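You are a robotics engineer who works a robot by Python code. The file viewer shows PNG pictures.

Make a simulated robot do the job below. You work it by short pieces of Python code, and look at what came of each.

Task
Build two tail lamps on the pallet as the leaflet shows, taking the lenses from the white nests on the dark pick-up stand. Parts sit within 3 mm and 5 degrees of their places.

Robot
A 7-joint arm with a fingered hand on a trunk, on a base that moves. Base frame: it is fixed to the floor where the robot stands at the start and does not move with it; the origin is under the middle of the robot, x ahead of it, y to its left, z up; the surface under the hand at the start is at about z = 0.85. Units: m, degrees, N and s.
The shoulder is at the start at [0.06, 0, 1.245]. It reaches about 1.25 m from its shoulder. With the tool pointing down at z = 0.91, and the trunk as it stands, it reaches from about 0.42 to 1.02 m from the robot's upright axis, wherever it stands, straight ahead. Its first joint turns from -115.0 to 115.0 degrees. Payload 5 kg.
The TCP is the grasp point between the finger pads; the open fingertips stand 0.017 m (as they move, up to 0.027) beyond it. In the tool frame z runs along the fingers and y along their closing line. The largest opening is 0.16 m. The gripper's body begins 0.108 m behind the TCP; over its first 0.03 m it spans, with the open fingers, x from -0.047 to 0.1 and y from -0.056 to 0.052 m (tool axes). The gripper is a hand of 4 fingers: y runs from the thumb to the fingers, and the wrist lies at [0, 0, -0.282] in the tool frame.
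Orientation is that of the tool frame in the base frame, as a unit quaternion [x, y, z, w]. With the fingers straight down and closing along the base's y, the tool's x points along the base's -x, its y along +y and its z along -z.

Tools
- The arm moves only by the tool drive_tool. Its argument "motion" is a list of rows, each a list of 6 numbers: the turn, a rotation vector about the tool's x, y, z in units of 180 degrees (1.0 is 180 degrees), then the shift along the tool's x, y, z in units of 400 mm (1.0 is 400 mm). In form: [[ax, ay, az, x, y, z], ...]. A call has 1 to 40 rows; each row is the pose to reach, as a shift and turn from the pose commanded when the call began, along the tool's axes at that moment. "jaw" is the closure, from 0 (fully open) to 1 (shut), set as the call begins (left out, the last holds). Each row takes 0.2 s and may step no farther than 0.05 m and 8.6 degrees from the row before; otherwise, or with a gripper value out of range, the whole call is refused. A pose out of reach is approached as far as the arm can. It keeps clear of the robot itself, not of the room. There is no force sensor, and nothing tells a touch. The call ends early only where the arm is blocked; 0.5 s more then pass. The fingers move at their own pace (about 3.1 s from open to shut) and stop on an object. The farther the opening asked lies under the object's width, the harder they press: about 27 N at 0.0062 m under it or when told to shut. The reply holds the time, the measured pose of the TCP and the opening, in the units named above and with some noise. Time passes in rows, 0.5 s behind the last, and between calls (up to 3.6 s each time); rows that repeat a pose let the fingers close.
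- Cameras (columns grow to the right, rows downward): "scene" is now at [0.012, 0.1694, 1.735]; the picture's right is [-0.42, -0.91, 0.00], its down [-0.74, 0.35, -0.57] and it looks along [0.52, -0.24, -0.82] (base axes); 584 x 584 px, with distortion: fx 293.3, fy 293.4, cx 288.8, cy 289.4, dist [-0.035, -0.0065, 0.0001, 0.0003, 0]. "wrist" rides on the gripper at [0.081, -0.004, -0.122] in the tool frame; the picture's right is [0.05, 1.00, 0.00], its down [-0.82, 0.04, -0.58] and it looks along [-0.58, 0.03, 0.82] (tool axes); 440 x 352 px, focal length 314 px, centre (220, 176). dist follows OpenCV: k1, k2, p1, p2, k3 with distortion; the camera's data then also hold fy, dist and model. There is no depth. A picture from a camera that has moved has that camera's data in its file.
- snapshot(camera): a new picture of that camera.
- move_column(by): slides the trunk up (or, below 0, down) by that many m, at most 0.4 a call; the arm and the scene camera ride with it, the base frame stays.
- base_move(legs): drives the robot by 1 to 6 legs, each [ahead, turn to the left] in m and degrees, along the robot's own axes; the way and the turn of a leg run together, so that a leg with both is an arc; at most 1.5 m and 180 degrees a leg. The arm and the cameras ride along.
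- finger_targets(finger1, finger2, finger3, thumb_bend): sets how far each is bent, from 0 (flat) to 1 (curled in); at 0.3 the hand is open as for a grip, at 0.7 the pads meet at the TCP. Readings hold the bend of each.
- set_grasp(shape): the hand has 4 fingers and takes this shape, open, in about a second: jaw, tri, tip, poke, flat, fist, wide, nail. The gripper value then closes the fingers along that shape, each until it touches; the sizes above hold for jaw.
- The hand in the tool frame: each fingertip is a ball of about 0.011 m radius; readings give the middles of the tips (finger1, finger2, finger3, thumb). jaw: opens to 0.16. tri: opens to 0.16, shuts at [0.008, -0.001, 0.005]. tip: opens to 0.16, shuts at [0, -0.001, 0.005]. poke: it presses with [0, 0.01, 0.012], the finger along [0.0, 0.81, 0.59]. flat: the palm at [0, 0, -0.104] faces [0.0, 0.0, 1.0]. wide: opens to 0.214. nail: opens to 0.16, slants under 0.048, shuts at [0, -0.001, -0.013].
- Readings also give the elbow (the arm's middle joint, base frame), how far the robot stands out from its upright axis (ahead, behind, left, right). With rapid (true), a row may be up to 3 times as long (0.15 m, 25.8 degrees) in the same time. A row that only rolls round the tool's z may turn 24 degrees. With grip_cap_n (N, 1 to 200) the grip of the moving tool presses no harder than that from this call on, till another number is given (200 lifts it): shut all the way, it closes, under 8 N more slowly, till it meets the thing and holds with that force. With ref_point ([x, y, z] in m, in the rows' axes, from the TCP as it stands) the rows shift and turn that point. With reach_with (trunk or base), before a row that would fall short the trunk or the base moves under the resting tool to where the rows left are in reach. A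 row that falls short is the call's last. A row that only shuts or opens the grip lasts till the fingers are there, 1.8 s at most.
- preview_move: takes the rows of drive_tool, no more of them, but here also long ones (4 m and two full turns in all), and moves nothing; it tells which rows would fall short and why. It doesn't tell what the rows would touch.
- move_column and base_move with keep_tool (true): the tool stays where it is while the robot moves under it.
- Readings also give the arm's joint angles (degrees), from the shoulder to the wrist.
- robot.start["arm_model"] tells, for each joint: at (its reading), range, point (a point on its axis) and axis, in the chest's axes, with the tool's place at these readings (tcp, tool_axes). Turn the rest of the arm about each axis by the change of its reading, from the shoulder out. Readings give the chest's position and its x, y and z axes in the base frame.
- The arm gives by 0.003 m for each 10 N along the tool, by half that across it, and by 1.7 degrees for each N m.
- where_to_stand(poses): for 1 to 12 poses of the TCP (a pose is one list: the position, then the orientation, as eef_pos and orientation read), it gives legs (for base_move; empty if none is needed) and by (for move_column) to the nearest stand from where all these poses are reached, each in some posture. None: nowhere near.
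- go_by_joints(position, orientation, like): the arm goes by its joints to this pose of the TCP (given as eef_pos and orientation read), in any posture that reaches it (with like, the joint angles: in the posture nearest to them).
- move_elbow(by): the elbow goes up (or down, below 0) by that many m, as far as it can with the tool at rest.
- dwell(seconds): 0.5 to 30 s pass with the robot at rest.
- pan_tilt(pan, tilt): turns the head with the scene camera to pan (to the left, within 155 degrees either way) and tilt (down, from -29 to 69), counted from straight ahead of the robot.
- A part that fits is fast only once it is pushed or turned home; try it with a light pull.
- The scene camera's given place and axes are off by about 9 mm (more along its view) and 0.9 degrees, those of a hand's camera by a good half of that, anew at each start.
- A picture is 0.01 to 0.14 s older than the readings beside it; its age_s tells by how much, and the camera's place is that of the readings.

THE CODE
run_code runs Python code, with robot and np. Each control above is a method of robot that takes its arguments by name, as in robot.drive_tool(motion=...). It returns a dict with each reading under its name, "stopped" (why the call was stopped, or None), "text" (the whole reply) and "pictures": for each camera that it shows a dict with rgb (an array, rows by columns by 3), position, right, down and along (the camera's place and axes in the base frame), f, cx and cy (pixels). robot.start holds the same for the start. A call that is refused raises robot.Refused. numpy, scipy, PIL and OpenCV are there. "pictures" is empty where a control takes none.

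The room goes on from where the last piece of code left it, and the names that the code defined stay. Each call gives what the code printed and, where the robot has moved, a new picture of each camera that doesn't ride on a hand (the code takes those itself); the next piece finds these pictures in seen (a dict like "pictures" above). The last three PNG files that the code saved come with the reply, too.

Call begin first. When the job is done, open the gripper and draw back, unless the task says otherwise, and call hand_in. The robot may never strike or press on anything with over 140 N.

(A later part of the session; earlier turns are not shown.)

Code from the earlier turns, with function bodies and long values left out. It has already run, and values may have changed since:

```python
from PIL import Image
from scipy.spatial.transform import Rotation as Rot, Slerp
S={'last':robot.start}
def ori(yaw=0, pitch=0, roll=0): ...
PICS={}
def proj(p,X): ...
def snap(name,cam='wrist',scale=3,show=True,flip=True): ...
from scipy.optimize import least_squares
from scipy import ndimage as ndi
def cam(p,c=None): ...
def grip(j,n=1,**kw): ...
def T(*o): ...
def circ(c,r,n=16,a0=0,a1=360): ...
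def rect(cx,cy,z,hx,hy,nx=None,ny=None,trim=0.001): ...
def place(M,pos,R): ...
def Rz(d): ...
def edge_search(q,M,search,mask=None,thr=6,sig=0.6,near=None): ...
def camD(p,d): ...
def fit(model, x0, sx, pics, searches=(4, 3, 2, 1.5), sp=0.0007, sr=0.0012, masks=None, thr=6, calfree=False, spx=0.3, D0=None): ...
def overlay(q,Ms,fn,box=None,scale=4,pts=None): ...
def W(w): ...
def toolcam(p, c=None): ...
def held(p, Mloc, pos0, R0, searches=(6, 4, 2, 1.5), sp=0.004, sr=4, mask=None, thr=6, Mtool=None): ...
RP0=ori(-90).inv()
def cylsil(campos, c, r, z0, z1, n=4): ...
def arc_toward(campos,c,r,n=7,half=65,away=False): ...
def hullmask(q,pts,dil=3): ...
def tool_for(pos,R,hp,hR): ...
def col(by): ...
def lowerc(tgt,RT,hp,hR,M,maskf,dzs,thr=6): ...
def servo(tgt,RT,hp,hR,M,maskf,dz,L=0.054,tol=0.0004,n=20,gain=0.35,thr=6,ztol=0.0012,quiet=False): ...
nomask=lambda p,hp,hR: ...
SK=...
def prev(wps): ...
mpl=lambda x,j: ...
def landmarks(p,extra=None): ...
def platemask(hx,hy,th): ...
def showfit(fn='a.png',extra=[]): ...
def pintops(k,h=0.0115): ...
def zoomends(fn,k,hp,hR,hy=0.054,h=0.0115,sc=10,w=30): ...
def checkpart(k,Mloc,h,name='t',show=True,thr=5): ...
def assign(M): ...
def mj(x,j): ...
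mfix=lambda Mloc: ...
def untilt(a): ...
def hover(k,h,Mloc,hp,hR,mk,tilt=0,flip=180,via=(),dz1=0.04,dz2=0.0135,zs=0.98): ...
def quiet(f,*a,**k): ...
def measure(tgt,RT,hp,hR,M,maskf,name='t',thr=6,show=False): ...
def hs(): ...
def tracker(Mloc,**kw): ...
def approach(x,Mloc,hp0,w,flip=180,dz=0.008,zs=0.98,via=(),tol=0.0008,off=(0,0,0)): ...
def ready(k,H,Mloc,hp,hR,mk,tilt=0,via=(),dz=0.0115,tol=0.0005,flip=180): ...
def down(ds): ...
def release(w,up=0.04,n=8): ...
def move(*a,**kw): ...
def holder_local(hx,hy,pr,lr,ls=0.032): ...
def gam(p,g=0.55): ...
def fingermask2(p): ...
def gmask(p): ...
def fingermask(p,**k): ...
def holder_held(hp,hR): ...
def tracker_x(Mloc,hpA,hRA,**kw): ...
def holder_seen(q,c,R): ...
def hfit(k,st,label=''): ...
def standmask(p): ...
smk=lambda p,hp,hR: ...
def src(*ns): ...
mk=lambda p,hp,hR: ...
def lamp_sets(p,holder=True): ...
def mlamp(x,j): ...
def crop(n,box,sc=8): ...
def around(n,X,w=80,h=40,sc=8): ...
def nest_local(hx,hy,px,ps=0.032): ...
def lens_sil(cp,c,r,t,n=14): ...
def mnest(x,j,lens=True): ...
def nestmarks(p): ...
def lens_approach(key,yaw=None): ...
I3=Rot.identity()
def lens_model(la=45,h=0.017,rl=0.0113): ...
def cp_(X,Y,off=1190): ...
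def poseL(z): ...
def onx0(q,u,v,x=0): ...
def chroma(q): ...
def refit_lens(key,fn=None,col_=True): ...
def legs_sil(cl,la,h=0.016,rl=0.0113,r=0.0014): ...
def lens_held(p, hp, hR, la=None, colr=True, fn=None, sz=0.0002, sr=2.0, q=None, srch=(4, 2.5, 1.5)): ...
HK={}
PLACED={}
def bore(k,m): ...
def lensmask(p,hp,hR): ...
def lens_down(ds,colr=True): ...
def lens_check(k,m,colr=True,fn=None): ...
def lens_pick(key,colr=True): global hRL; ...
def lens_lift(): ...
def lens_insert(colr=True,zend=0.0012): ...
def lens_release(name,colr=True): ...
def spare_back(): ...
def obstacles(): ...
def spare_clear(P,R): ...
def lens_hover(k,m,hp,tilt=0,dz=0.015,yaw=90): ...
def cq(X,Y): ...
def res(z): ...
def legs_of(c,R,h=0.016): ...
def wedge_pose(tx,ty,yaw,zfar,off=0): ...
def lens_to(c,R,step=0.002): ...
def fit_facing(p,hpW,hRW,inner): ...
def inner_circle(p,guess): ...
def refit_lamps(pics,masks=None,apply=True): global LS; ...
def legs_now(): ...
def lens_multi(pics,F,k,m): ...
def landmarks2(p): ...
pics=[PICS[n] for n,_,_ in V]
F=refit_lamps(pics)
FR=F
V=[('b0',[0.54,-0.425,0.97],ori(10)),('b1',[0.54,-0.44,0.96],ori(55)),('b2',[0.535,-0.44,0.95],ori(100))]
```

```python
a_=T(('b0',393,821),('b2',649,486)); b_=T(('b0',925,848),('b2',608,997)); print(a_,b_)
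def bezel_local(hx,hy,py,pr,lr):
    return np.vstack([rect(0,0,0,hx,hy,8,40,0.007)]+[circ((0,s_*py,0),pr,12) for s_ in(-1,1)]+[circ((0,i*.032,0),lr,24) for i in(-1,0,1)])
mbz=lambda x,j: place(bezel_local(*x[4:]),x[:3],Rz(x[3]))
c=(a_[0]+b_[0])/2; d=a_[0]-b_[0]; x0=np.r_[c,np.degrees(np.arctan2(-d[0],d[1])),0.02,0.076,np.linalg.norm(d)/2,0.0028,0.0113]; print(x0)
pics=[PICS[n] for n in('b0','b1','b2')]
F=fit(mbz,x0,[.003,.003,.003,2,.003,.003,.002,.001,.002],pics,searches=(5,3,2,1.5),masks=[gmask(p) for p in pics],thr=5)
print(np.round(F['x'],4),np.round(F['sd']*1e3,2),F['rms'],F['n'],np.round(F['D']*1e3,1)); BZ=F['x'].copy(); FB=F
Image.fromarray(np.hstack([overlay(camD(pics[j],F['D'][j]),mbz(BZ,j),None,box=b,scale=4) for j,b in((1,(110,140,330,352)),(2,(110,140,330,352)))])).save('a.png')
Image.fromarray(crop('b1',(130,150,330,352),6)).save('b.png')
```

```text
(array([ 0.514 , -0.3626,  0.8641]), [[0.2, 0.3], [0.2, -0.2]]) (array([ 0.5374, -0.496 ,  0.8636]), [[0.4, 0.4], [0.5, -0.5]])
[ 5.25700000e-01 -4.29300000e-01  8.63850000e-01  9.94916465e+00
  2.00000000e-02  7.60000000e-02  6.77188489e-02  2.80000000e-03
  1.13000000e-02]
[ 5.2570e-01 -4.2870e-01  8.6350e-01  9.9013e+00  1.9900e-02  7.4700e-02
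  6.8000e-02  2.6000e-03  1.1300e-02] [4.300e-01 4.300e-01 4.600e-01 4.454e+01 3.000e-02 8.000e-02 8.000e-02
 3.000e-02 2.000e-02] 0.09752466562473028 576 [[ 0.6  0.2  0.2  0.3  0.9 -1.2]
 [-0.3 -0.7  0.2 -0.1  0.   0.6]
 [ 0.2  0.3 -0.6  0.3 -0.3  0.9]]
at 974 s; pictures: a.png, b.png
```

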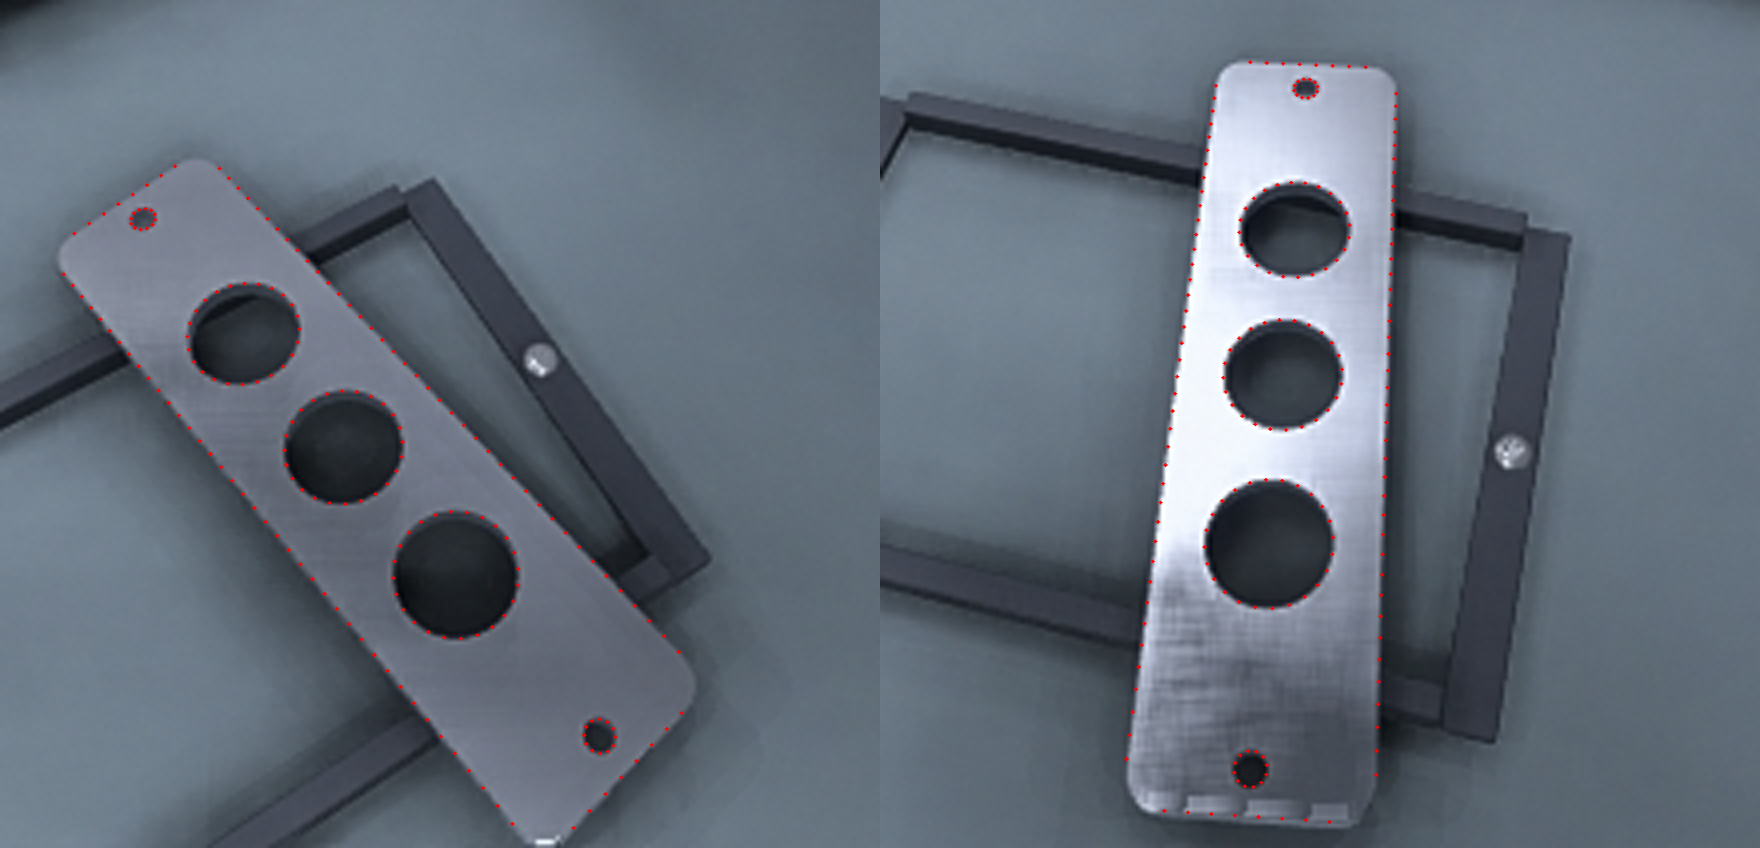

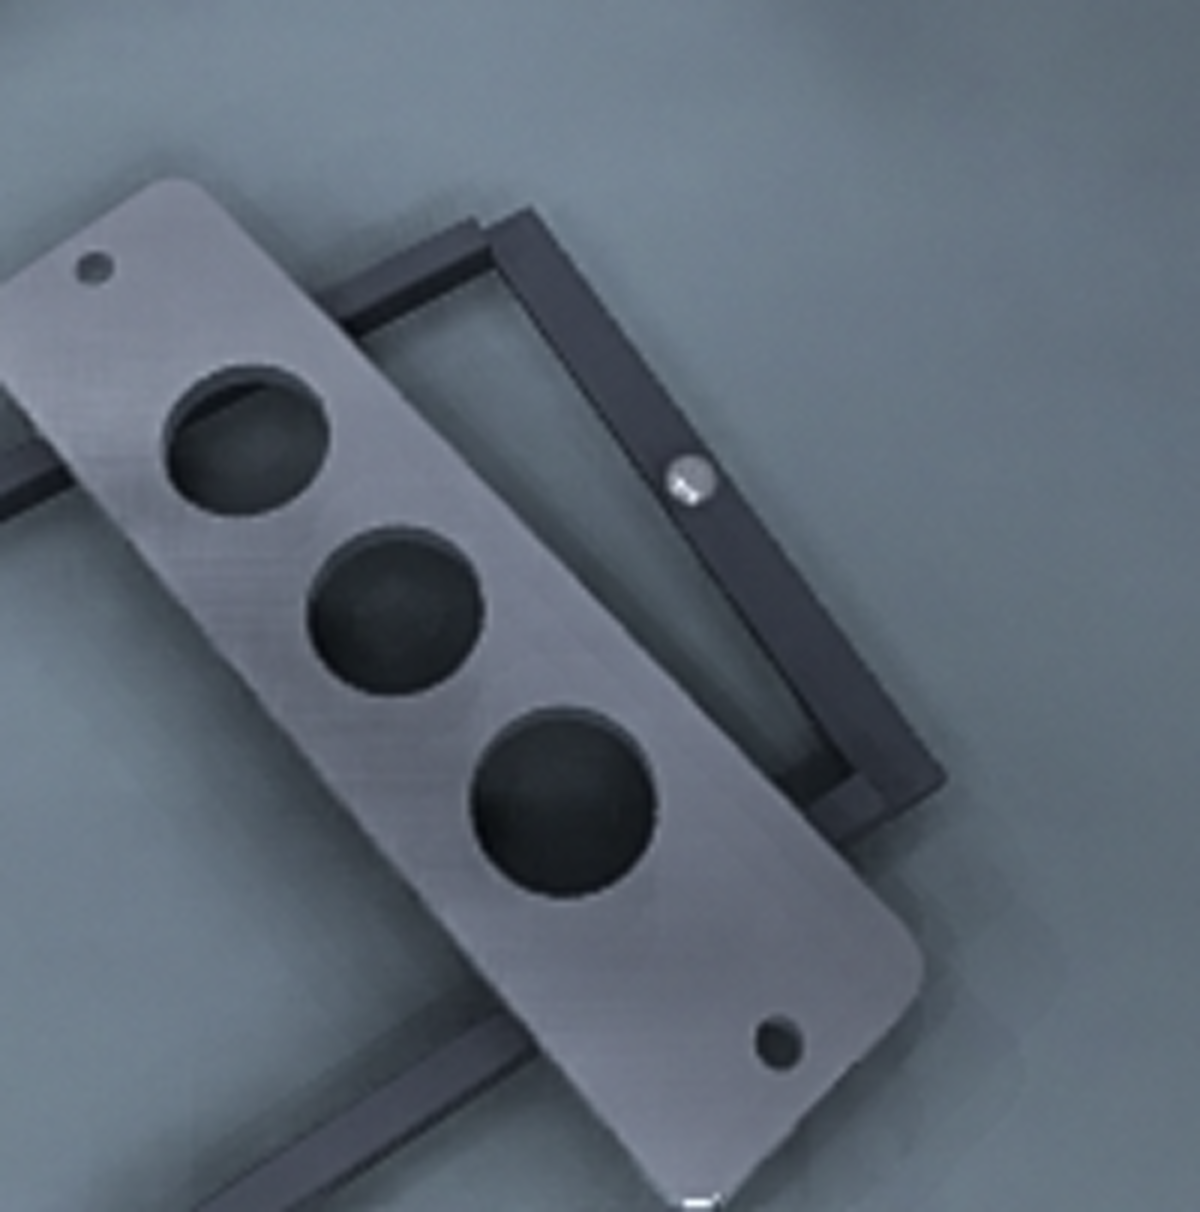

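```python
V=[('d0',[0.578,0.275,0.94],ori(90)),('d1',[0.59,0.30,0.95],ori(45)),('d2',[0.58,0.34,0.96],ori(5)),('d3',[0.545,0.43,0.93],ori(5))]
W_=[([0.535,-0.44,1.02],ori(100)),([0.55,-0.1,1.02],ori(90)),([0.578,0.275,1.02],ori(90))]
print(prev(W_+[(P,R) for _,P,R in V]))
move(wps=[(np.array(P),R) for P,R in W_],step=0.04)
for n,P,R in V:
    move(P,R,step=0.03,hold=2); snap(n,show=n in('d0','d2','d3'))
```

```text
every row is in reach
fingertips at the last pose, as now bent (base frame): [[0.503, 0.548, 0.939], [0.538, 0.5, 0.921], [0.563, 0.553, 0.94], [0.55, 0.358, 0.923]]
t=978.4 pos=[0.578, 0.2764, 1.0162] yaw/pitch/roll=[90.2, -0.2, 0.4] w=0.1207 stopped=None j=[-62.8, 38.9, -44.3, 114.9, -140.2, -42.8, -6.2] err mm [ 0.   1.4 -3.8]
t=979.4 pos=[0.5781, 0.2715, 0.9379] yaw/pitch/roll=[89.8, -0.1, -0.4] w=0.1207 stopped=None j=[-57.9, 44.7, -37.7, 115.8, -132.8, -35.5, -11.9] err mm [ 0.1 -3.5 -2.1]
t=981.1 pos=[0.5898, 0.301, 0.9505] yaw/pitch/roll=[44.8, -0.1, -0.3] w=0.1207 stopped=None j=[-66.2, 49.8, -48.0, 112.0, -125.9, -44.0, 31.1] err mm [-0.2  1.   0.5]
t=983.0 pos=[0.5794, 0.3418, 0.9601] yaw/pitch/roll=[5.2, 0.2, -0.1] w=0.1207 stopped=None j=[-74.2, 54.4, -55.8, 110.3, -120.1, -50.7, 71.0] err mm [-0.6  1.8  0.1]
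t=984.3 pos=[0.5445, 0.432, 0.9322] yaw/pitch/roll=[5.2, 0.2, -0.2] w=0.1207 stopped=None j=[-80.1, 58.1, -53.8, 105.8, -118.6, -51.0, 80.2] err mm [-0.5  2.   2.2]
at 984 s; pictures: scene, d0.png, d2.png, d3.png
```

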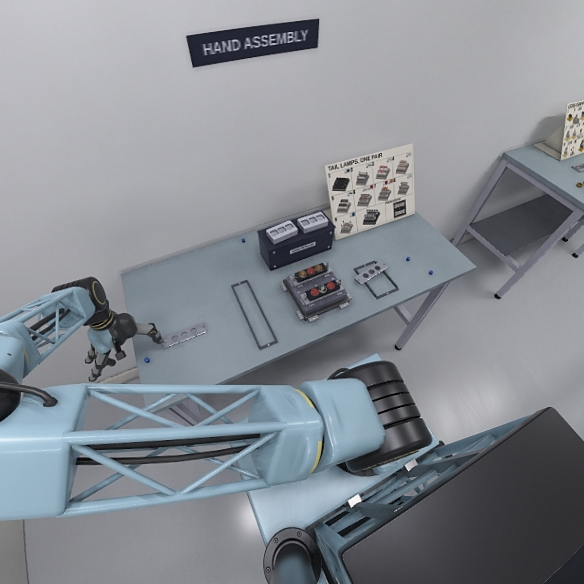

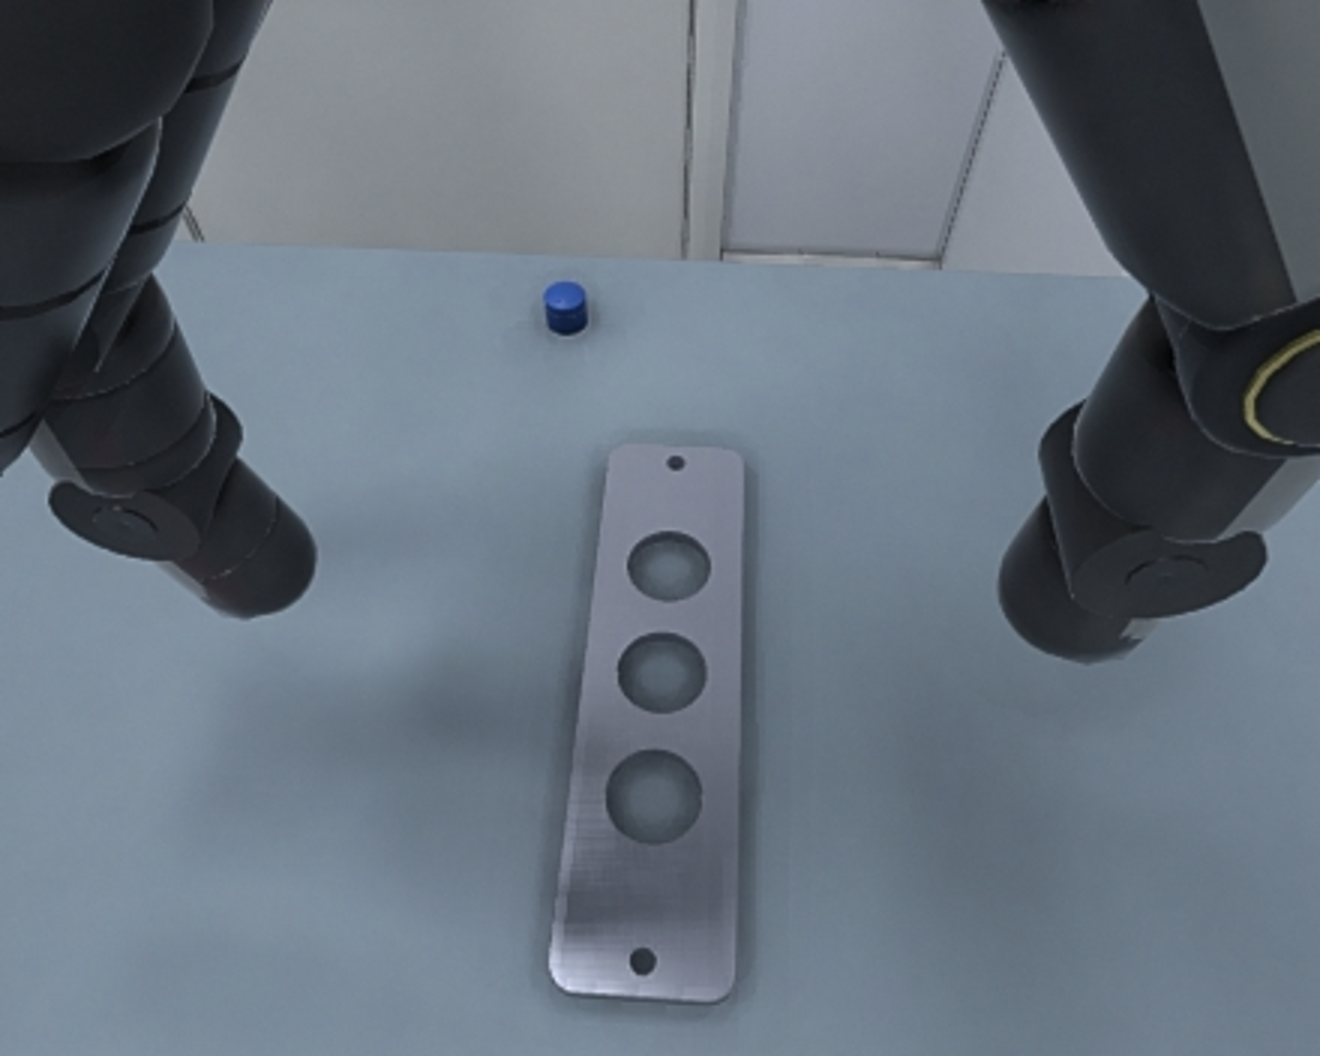

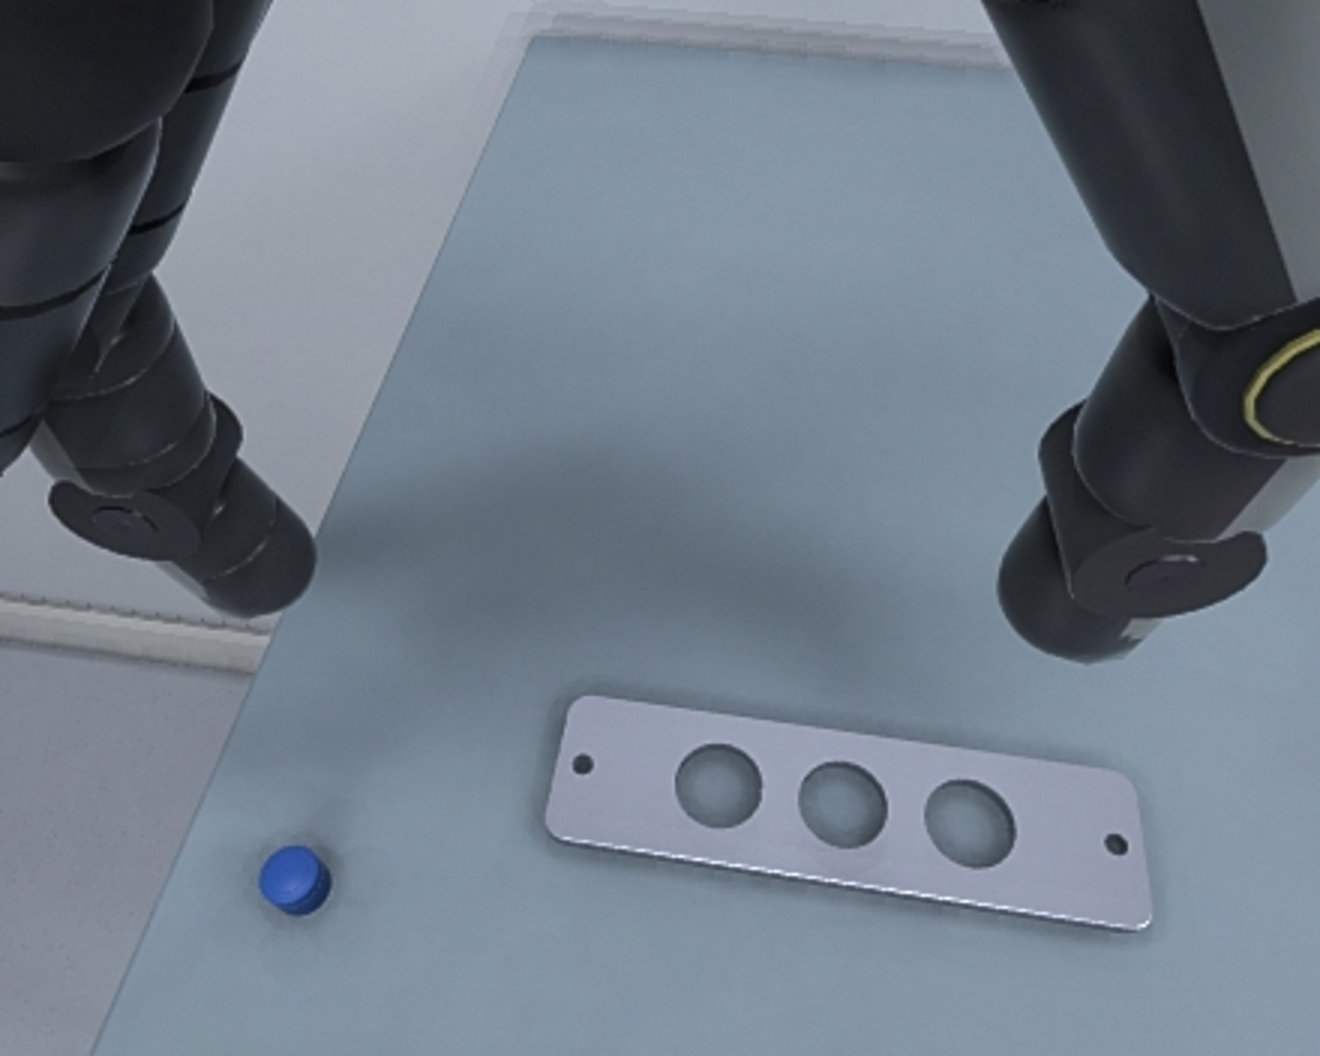

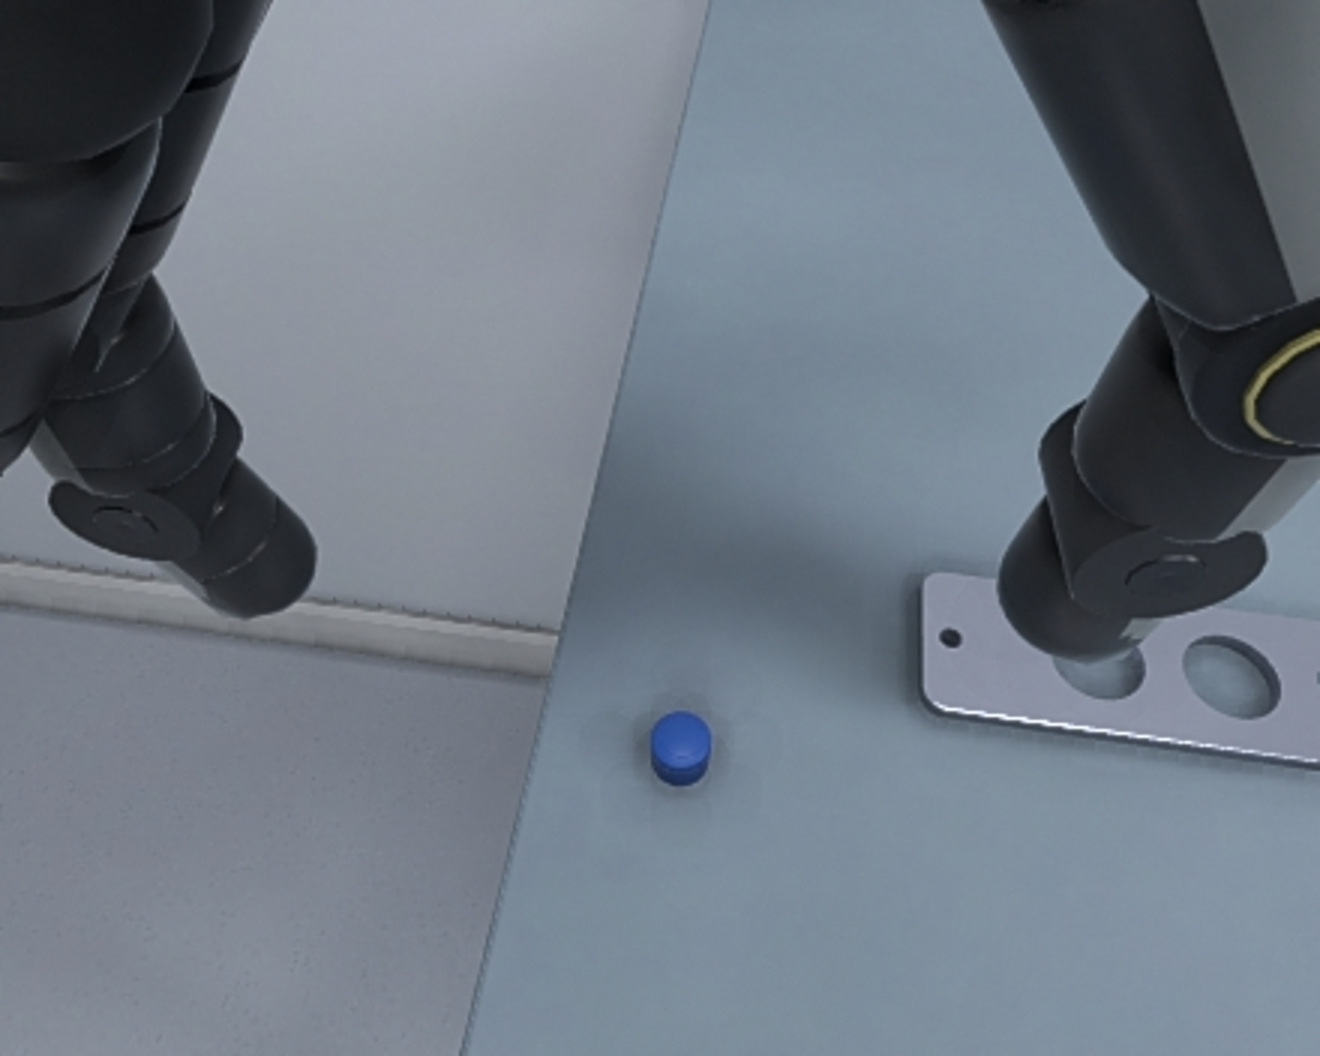

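```python
a_=T(('d0',676,463),('d2',582,764),('d3',950,638)); b_=T(('d0',642,961),('d2',1116,844)); cp_=T(('d0',565,295),('d2',290,873),('d3',681,738)); print(a_,b_,cp_)
c=(a_[0]+b_[0])/2; d=a_[0]-b_[0]
pn=('d0','d1','d2','d3'); pics=[PICS[n] for n in pn]; cps=[cam(p)['position'] for p in pics]
def cap_sil(cp,c,r,h,n=12):   # c: top centre
    return np.vstack([arc_toward(cp,c,r,n,80,away=True),arc_toward(cp,np.array(c)-[0,0,h],r,n,80),cylsil(cp,c,r,c[2]-h+0.002,c[2]-0.002,5)])
def mod(x,j):
    R=Rz(x[3]); cl=R.inv().apply(cps[j]-x[:3]); o=[bezel_local(*x[4:9])]+[arc_toward(cl,(0,i*.032,-x[9]),x[8],7,40,away=True) for i in(-1,0,1)]
    return np.vstack([place(np.vstack(o),x[:3],R),cap_sil(cps[j],x[10:13],x[13],x[14])])
x0=np.r_[c,np.degrees(np.arctan2(-d[0],d[1])),BZ[4:],0.004,cp_[0],0.007,0.014]
F=fit(mod,x0,[.003,.003,.003,2,.001,.001,.0005,.001,.001,.002,.002,.002,.002,.001,.002],pics,searches=(4,3,2,1.5),masks=[gmask(p) for p in pics],thr=5)
print(np.round(F['x'],4),np.round(F['sd']*1e3,2),F['rms'],F['n'],np.round(F['D']*1e3,1)); BL=F['x'][:10].copy(); CAPA=F['x'][10:].copy()
def around2(j,X,w,sc):
    q=camD(pics[j],F['D'][j]); u,v=(np.array([440,352])-proj(q,X)[0]).astype(int); u=min(max(u,w),440-w); v=min(max(v,w),352-w); return overlay(q,mod(F['x'],j),None,box=(u-w,v-w,u+w,v+w),scale=sc)
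Image.fromarray(np.vstack([np.hstack([around2(j,CAPA[:3]-[0,0,.007],20,11) for j in range(4)]),np.hstack([around2(j,BL[:3]+[0,0.05,0],40,11//2+0.5 if False else 5) for j in range(4)]+[np.zeros((400,160,3),np.uint8)])])).save('a.png')
```

```text
(array([0.5808, 0.3604, 0.8542]), [[0.1, 0.2], [-0.5, 0.1], [0.4, -0.1]]) (array([0.5788, 0.224 , 0.8536]), [[-0.3, 0.2], [-0.2, -0.3]]) (array([0.5418, 0.4239, 0.861 ]), [[-0.1, 0.1], [-0.1, 0.2], [-0.0, -0.3]])
[ 5.794e-01  2.921e-01  8.550e-01 -8.245e-01  1.990e-02  7.480e-02
  6.800e-02  2.700e-03  1.140e-02 -1.000e-04  5.414e-01  4.235e-01
  8.616e-01  6.900e-03  1.080e-02] [3.700e-01 3.600e-01 4.000e-01 4.115e+01 2.000e-02 7.000e-02 7.000e-02
 3.000e-02 2.000e-02 9.000e-02 3.800e-01 3.900e-01 4.500e-01 4.000e-02
 2.100e-01] 0.07477117692483512 793 [[ 0.4  0.5  0.1 -0.2  0.4  0.1]
 [ 0.1  0.1  0.3  0.  -0.3 -0.2]
 [-0.4  0.2 -0.2  0.1 -0.5  0.4]
 [-0.3 -0.1  0.5  0.2 -0.1 -0.7]]
at 984 s; pictures: a.png
```

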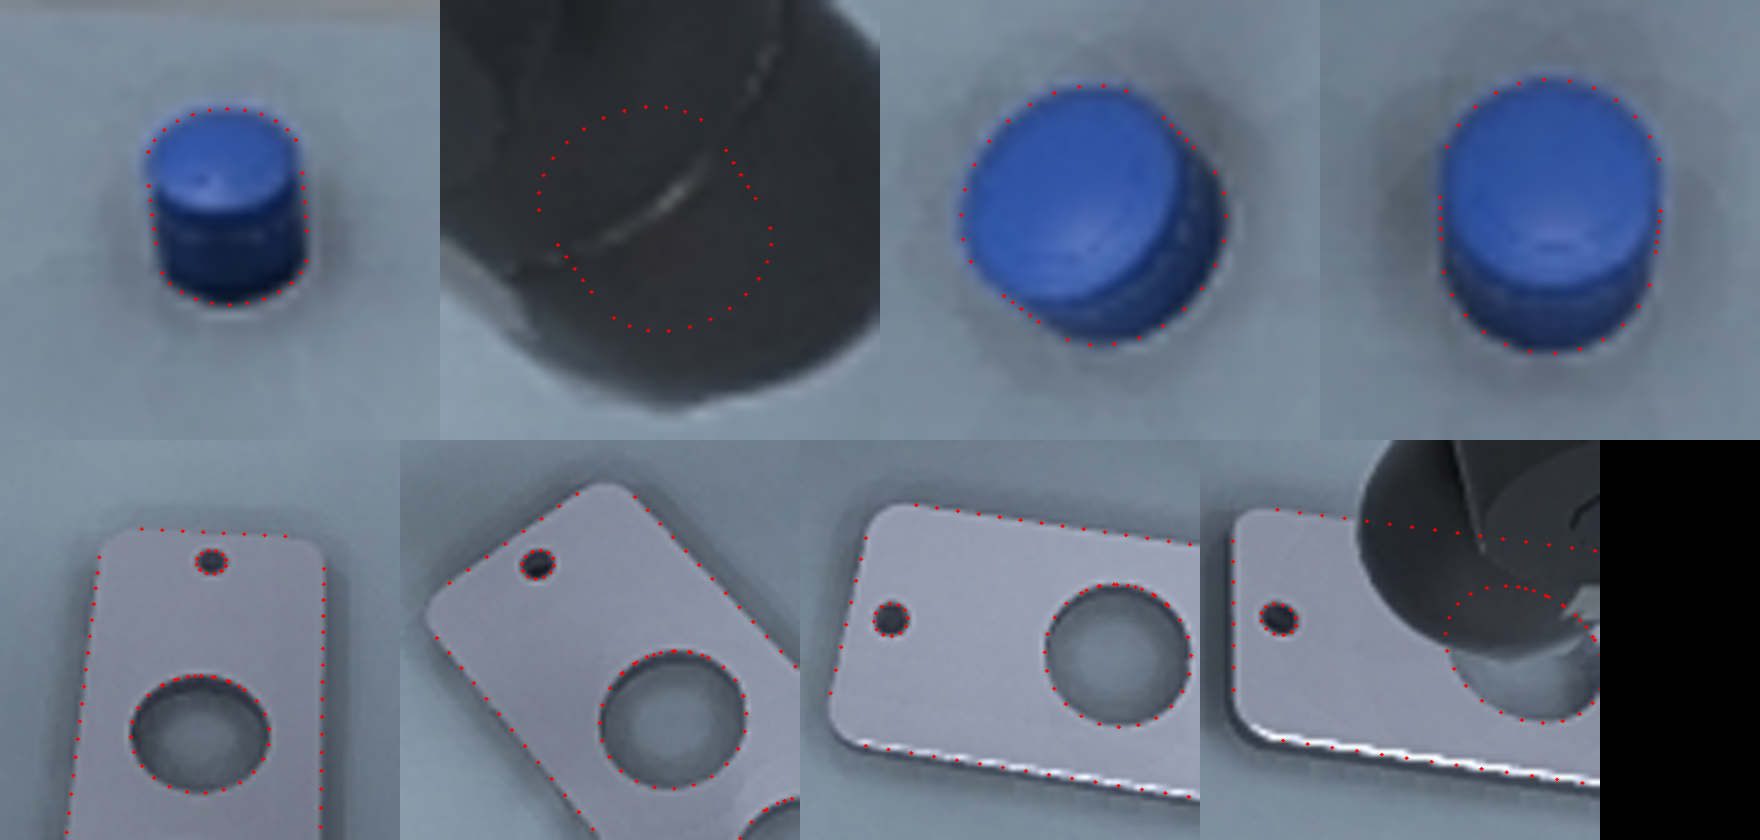

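```python
MBZ=bezel_local(0.01995,0.0748,0.068,0.0027,0.01135)
hp0=np.array([0,-0.0015,-0.005]); S['track']=None
RB,MB=approach(BL[:4],MBZ,hp0,0.042,dz=0.004,zs=0.96,tol=0.0007)
for d in(-0.002,-0.001,-0.001,-0.0007):
    e,a=lowerc(BL[:3],RB,hp0,RP0,MB,nomask,[d]); S['col']+=d
print(S['last']['fingertips']); showfit()
```

```text
t=988.1 pos=[0.5783, 0.2929, 0.8804] yaw/pitch/roll=[89.2, 0.2, -0.1] w=0.0415 stopped=None j=[-55.7, 50.0, -32.9, 113.4, -128.5, -32.3, -12.9] err mm [0.4 0.8 0.4]
 servo 0 [-0.6   0.08 31.13] [0.14 0.03 0.04] end 0.64 0.09 167
 servo 1 [-1.15  0.59 21.15] [ 0.1  -0.08  0.03] end 1.32 0.11 179
 servo 0 [-1.15  0.59 21.14] [ 0.11 -0.08  0.02] end 1.31 0.1 177
 servo 4 [0.17 0.3  4.78] [ 0.07 -0.04  0.06] end 0.37 0.1 169
 col -2.0 [0.53 0.46 2.39] [0.04 0.05 0.07] 0.12 170 0.0415 None
 col -1.0 [0.4  0.03 1.45] [ 0.08 -0.09  0.05] 0.11 172 0.0415 None
 col -1.0 [0.42 0.16 0.46] [ 0.12 -0.06 -0.  ] 0.11 172 0.0415 None
 col -0.7 [0.47 0.25 0.18] [ 0.09 -0.04  0.04] 0.11 170 0.0415 None
[[0.0306, 0.1254, -0.0148], [-0.0001, 0.0306, -0.0116], [-0.0302, 0.125, -0.0154], [-0.0003, -0.0343, -0.0148]]
at 994 s; pictures: scene, a.png
```

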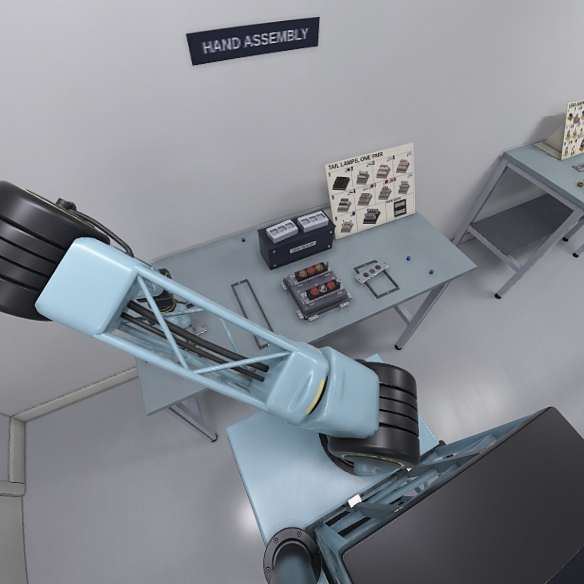

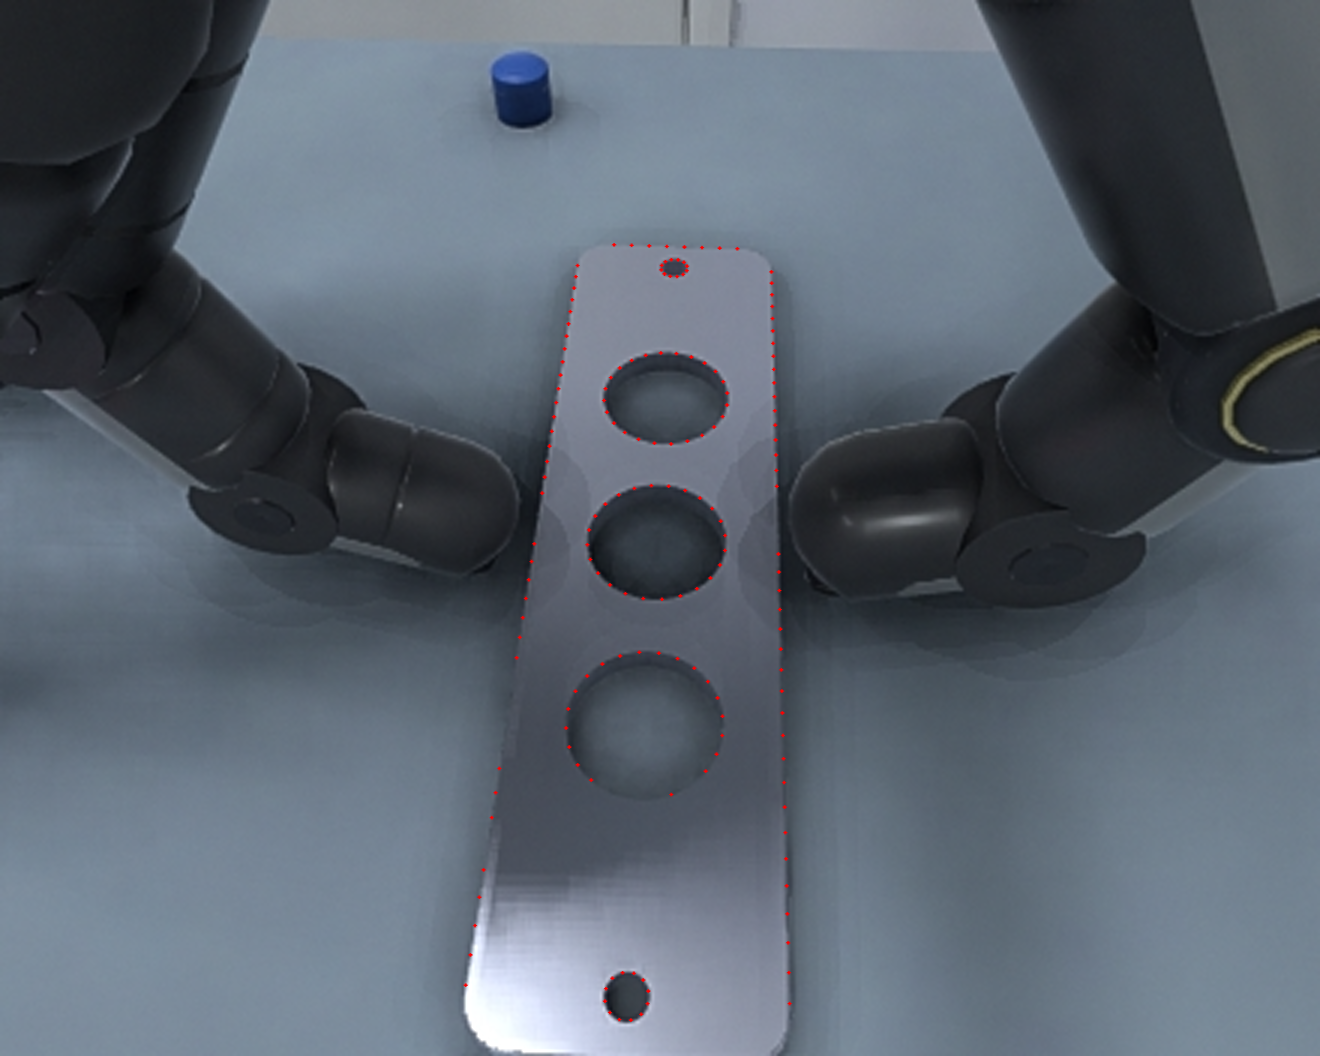

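```python
col(0.0005); S['col']+=0.0005
r=grip(1.0,3,grip_cap_n=6); print(r['width'],r['fingertips'])
p=snap('t',show=False); hp,hR=held(p,MBZ,hp0,RP0,thr=5)
col(-S['col']); S['col']=0
p=snap('t',show=False); hp,hR=held(p,MBZ,hp,hR,thr=5); print(S['last']['width'])
move(S['cmd'][0]+[0,0,0.012],step=0.004,hold=3,verbose=False)
p=snap('t',show=False); hp,hR=held(p,MBZ,hp,hR,thr=5); print(S['last']['width'],S['last']['fingertips'])
overlay(toolcam(p),[place(MBZ,hp,hR)],'a.png',box=(0,0,440,352),scale=3)
```

```text
0.031 [[0.0301, 0.1109, -0.005], [-0.0004, 0.0263, -0.0122], [-0.0297, 0.1115, -0.0041], [0.0, -0.0291, -0.0142]]
held pos [ 0.25 -0.68 -3.59] rot [ 1.26  0.05 -0.02] sd [0.06 0.02 0.1 ] [0.33 0.07 0.02] rms 0.123 165 / 192
held pos [ 0.29 -0.69 -3.69] rot [ 1.36  0.11 -0.03] sd [0.06 0.02 0.1 ] [0.33 0.07 0.02] rms 0.113 166 / 192
0.031
held pos [ 0.31 -0.56 -3.65] rot [ 1.87  0.09 -0.03] sd [0.06 0.02 0.11] [0.36 0.08 0.02] rms 0.141 151 / 192
0.0309 [[0.03, 0.0945, 0.004], [-0.0004, 0.0263, -0.0122], [-0.0298, 0.0954, 0.0041], [0.0, -0.0291, -0.0142]]
at 998 s; pictures: scene, a.png
```

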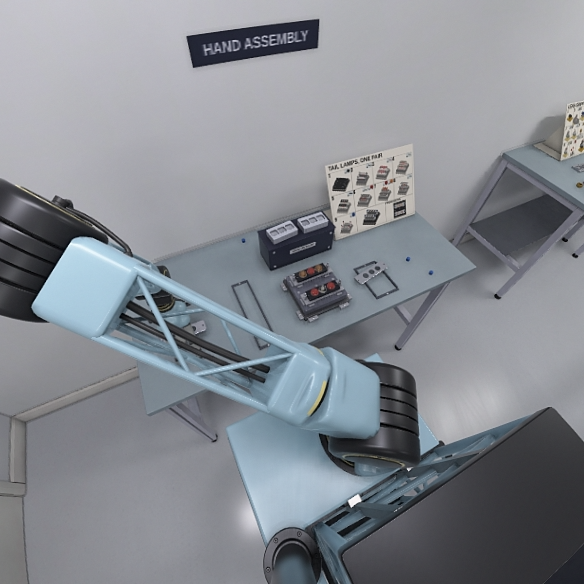

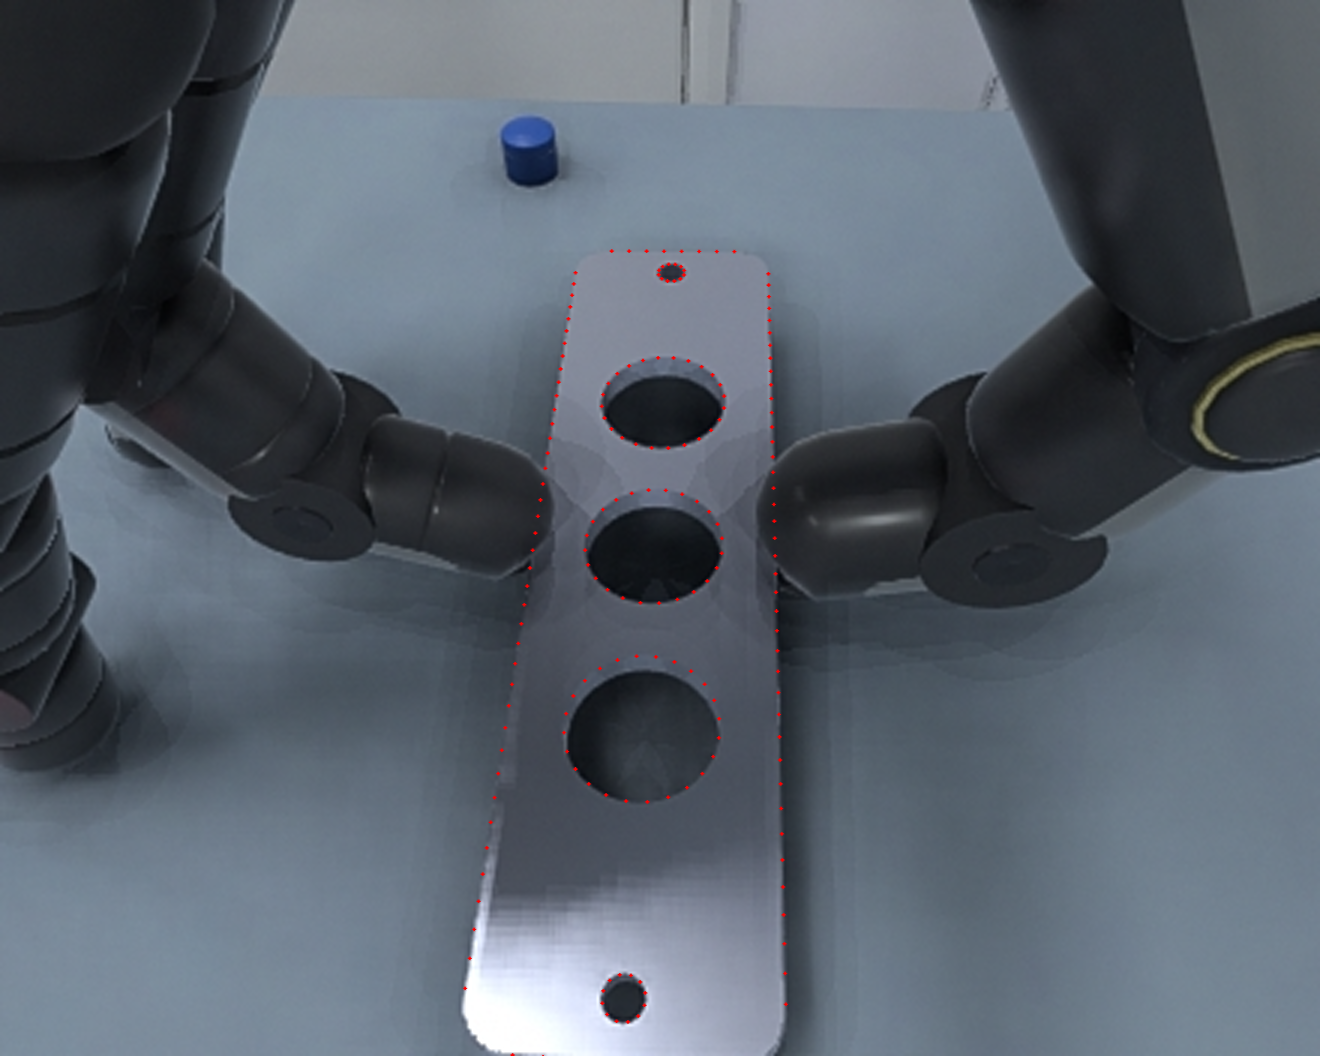

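```python
k=-1; H=0.0245; S['only']=-1
pmB=platemask(.0205,.0755,0.004); mk=lambda p,hp,hR: pmB(p,hp,hR)
def landmarks3(p):
    M=landmarks2(p)
    if S.get('only')==-1: return M[M[:,0]<0.575]
    if S.get('only')==1: return M[M[:,0]>0.508]
    return M
move(np.r_[S['cmd'][0][:2],0.985],step=0.012)
move([0.50,0.0,0.985],ori(90),step=0.015,hold=1)
p=snap('t',show=False); hp,hR=held(p,MBZ,hp,hR,thr=5)
def bez_hover(k,hp,hR,via=()):
    tgt=SK[k][0]+[0,0,H]; RT=SK[k][1]*Rz(180)
    Pt,Rt_=tool_for(tgt+[0,0,0.032],RT,hp,hR)
    wps=list(via)+[(np.r_[Pt[:2],max(Pt[2],S['cmd'][0][2])+.001],Rt_),(Pt,Rt_)]
    t=prev(wps+[(Pt-[0,0,0.032],Rt_)])
    if 'every row' not in t: print(t); raise RuntimeError('reach')
    move(wps=wps,step=0.015,hold=2); return tgt,RT
hRlev=Rot.from_rotvec([0,*(hR*RP0.inv()).as_rotvec()[1:]])*RP0
tgt,RT=bez_hover(k,hp,hRlev)
S['held']=(hp,hR); S['track']=tracker(MBZ,thr=5)
ok,e,a=servo(tgt,RT,hp,hR,landmarks3,mk,0.024,L=0.068,tol=0.001); print(hs())
showfit(extra=[place(MBZ,S['true'][0]+S['true'][1].apply(S['held'][0]),S['true'][1]*S['held'][1])])
```

```text
t=1000.7 pos=[0.578, 0.292, 0.9844] yaw/pitch/roll=[89.1, -0.0, 0.0] w=0.0307 stopped=None j=[-61.9, 41.8, -41.7, 114.2, -136.7, -40.6, -6.5] err mm [-2.2 -1.2 -0.6]
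t=1005.5 pos=[0.4998, -0.0008, 0.9853] yaw/pitch/roll=[89.7, 0.1, 0.1] w=0.0307 stopped=None j=[-35.7, 30.0, -40.7, 136.1, -135.3, -27.6, -42.1] err mm [-0.2 -0.8  0.3]
held pos [ 0.39 -0.57 -3.66] rot [ 2.16  0.04 -0.03] sd [0.06 0.03 0.11] [0.44 0.09 0.03] rms 0.175 137 / 192
t=1008.9 pos=[0.4968, -0.1876, 0.9641] yaw/pitch/roll=[89.7, -0.1, 0.1] w=0.0307 stopped=None j=[-9.4, 34.6, -38.0, 131.3, -133.2, -28.4, -66.2] err mm [-0.8  1.8 -0.2]
 servo 0 [-1.92  0.28 33.15] [-0.2  -2.68 -0.06] end 2.0 0.14 28
 servo 1 [ 0.43  1.23 24.24] [-0.23 -2.19 -0.04] end 1.33 0.12 28
 servo 2 [ 0.75 -0.61 24.13] [-0.14 -2.26 -0.05] end 1.01 0.14 30
 servo 3 [ 0.6  -0.63 24.5 ] [-0.15 -2.27 -0.05] end 0.91 0.17 30
held [ 0.33 -0.59 -3.64] [ 2.24  0.08 -0.  ]
at 1011 s; pictures: scene, a.png
```

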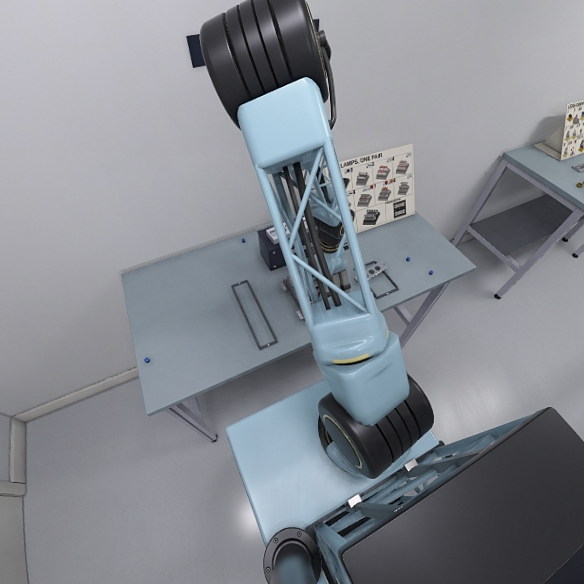

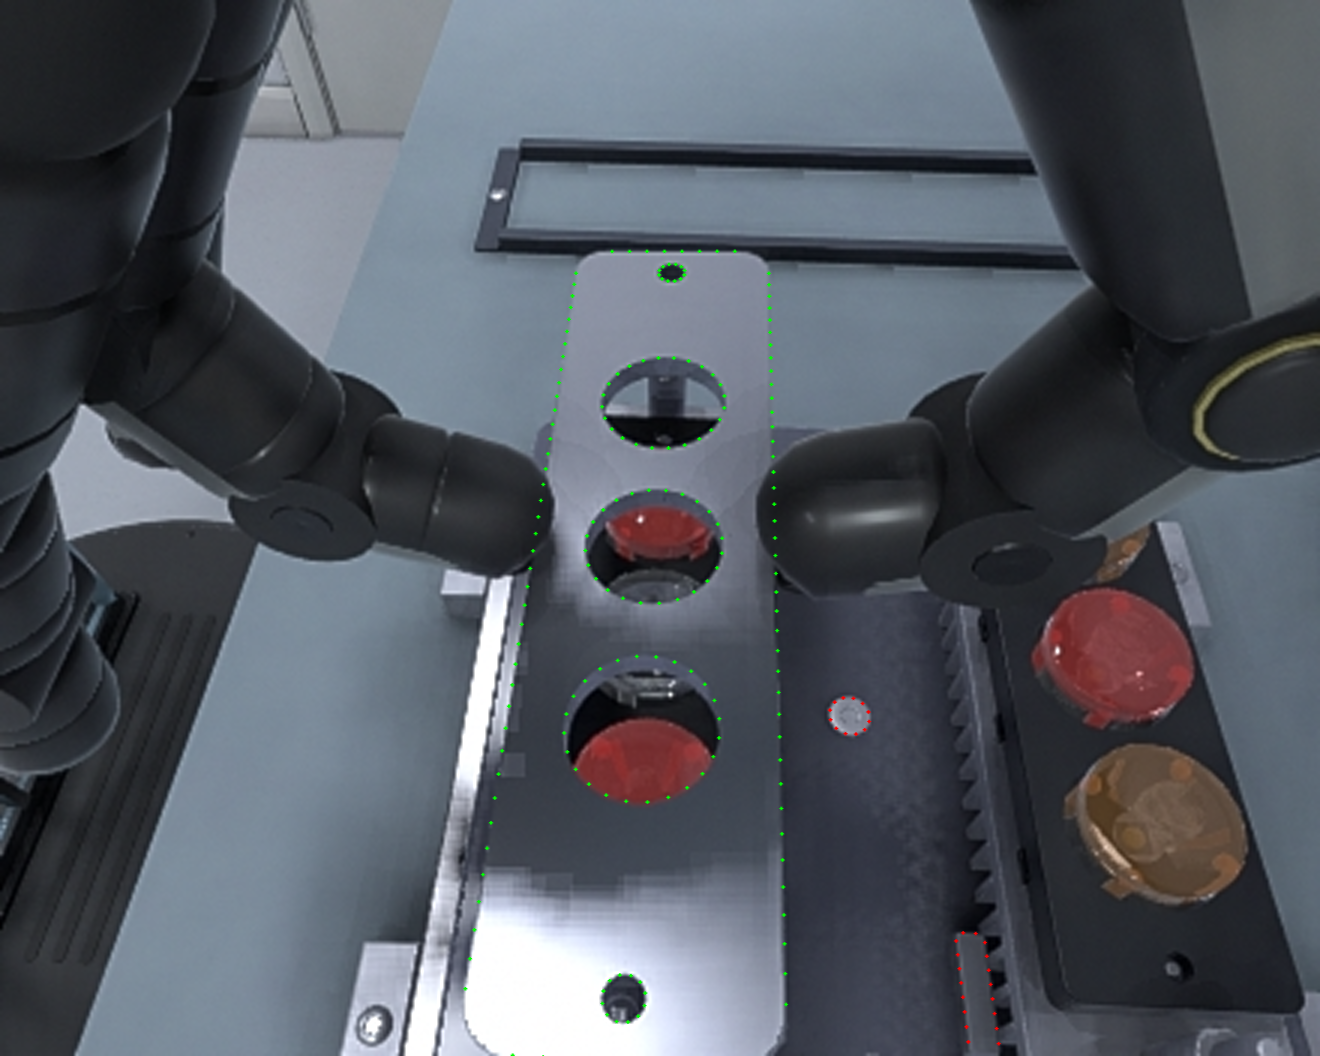

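```python
LPOS={}
def lens_multi2(pics,F,k,m):
    colr=PLACED[k,m]!='clear'; c0=bore(k,m)+[0,0,0.007]; qs=[camD(p,F['D'][j]) for j,p in enumerate(pics)]; qs=[chroma(q) if colr else q for q in qs]; zz=np.zeros(3)
    Ms=[lens_sil(q['position']-c0,np.zeros(3),0.0129,0.0039,20) for q in qs]; ms=[gmask(p) for p in pics]
    for srch in(3,2,1.5):
        E=[edge_search(q,place(M,c0+zz*1e-3,I3),srch,m_,4) for q,M,m_ in zip(qs,Ms,ms)]
        def res(zz):
            o=np.concatenate([((proj(q,place(M,c0+zz*1e-3,I3)[ok,:3])-e[ok])*nr[ok]).sum(1)/.3 for q,M,(e,nr,ok,_) in zip(qs,Ms,E)])
            return np.r_[np.sign(o)*np.sqrt(np.log1p(o*o)),zz/2]
        zz=least_squares(res,zz,method='lm').x
    return c0+zz*1e-3
pics=[PICS['x%d'%i] for i in range(5)]
for km in PLACED: LPOS[km]=lens_multi2(pics,FR,*km)
def bezmask(p,hp,hR):
    q=toolcam(p); m=pmB(p,hp,hR)
    for y,r in[(i*.032,0.0113) for i in(-1,0,1)]:
        h=[hullmask(q,hR.apply(circ((0,y,z_),r,24)[:,:3])+hp,0) for z_ in(0,-0.004)]
        m&=~ndi.binary_erosion(h[0]&h[1],iterations=2)
    return m
def landmarks4(p):
    cp=cam(p)['position']; o=[landmarks2(p)]
    for km,c in LPOS.items():
        if PLACED[km]!='clear' and km[0] not in S['bez']: o.append(lens_sil(cp,c,0.0129,0.0039,12))
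    for k_ in(1,-1):
        if k_ not in S['bez']: o+=[place(circ((0,s_*.054,0),0.00205,8),*HK[k_]) for s_ in(-1,1)]
    return np.vstack(o)
S['only']=None; mk=bezmask
e,a,F=measure(tgt,RT,hp,hR,landmarks4,mk); print(np.round(e*1e3,2),np.round(np.degrees(a),2),F['rms'],F['n'])
showfit()
def zoomstud(k,fn,sc=14,w=22):
    q=camD(S['p'],S['F']['D'][0]); t_,Rt_=S['true']; h=S['held']; Bz=place(MBZ,t_+Rt_.apply(h[0]),Rt_*h[1])
    tops=np.vstack([place(circ((0,-0.068,z_),r_,16),*SK[k]) for z_,r_ in((0.0325,0.0016),(0.0205,0.0044))])
    c=t_+Rt_.apply(h[0]+h[1].apply([0,0.068,0])); u,v=(np.array([440,352])-proj(q,c)[0]).astype(int); v=min(v,352-w)
    Image.fromarray(np.hstack([overlay(q,[tops,Bz],None,box=(u-w,v-w,u+w,v+w),scale=sc),overlay(q,[tops[:1]],None,box=(u-w,v-w,u+w,v+w),scale=sc)])).save(fn)
zoomstud(k,'b.png')
```

```text
[ 0.72 -0.45 24.29] [-0.1  -2.29 -0.13] 0.20864558748032141 217
at 1011 s; pictures: a.png, b.png
```

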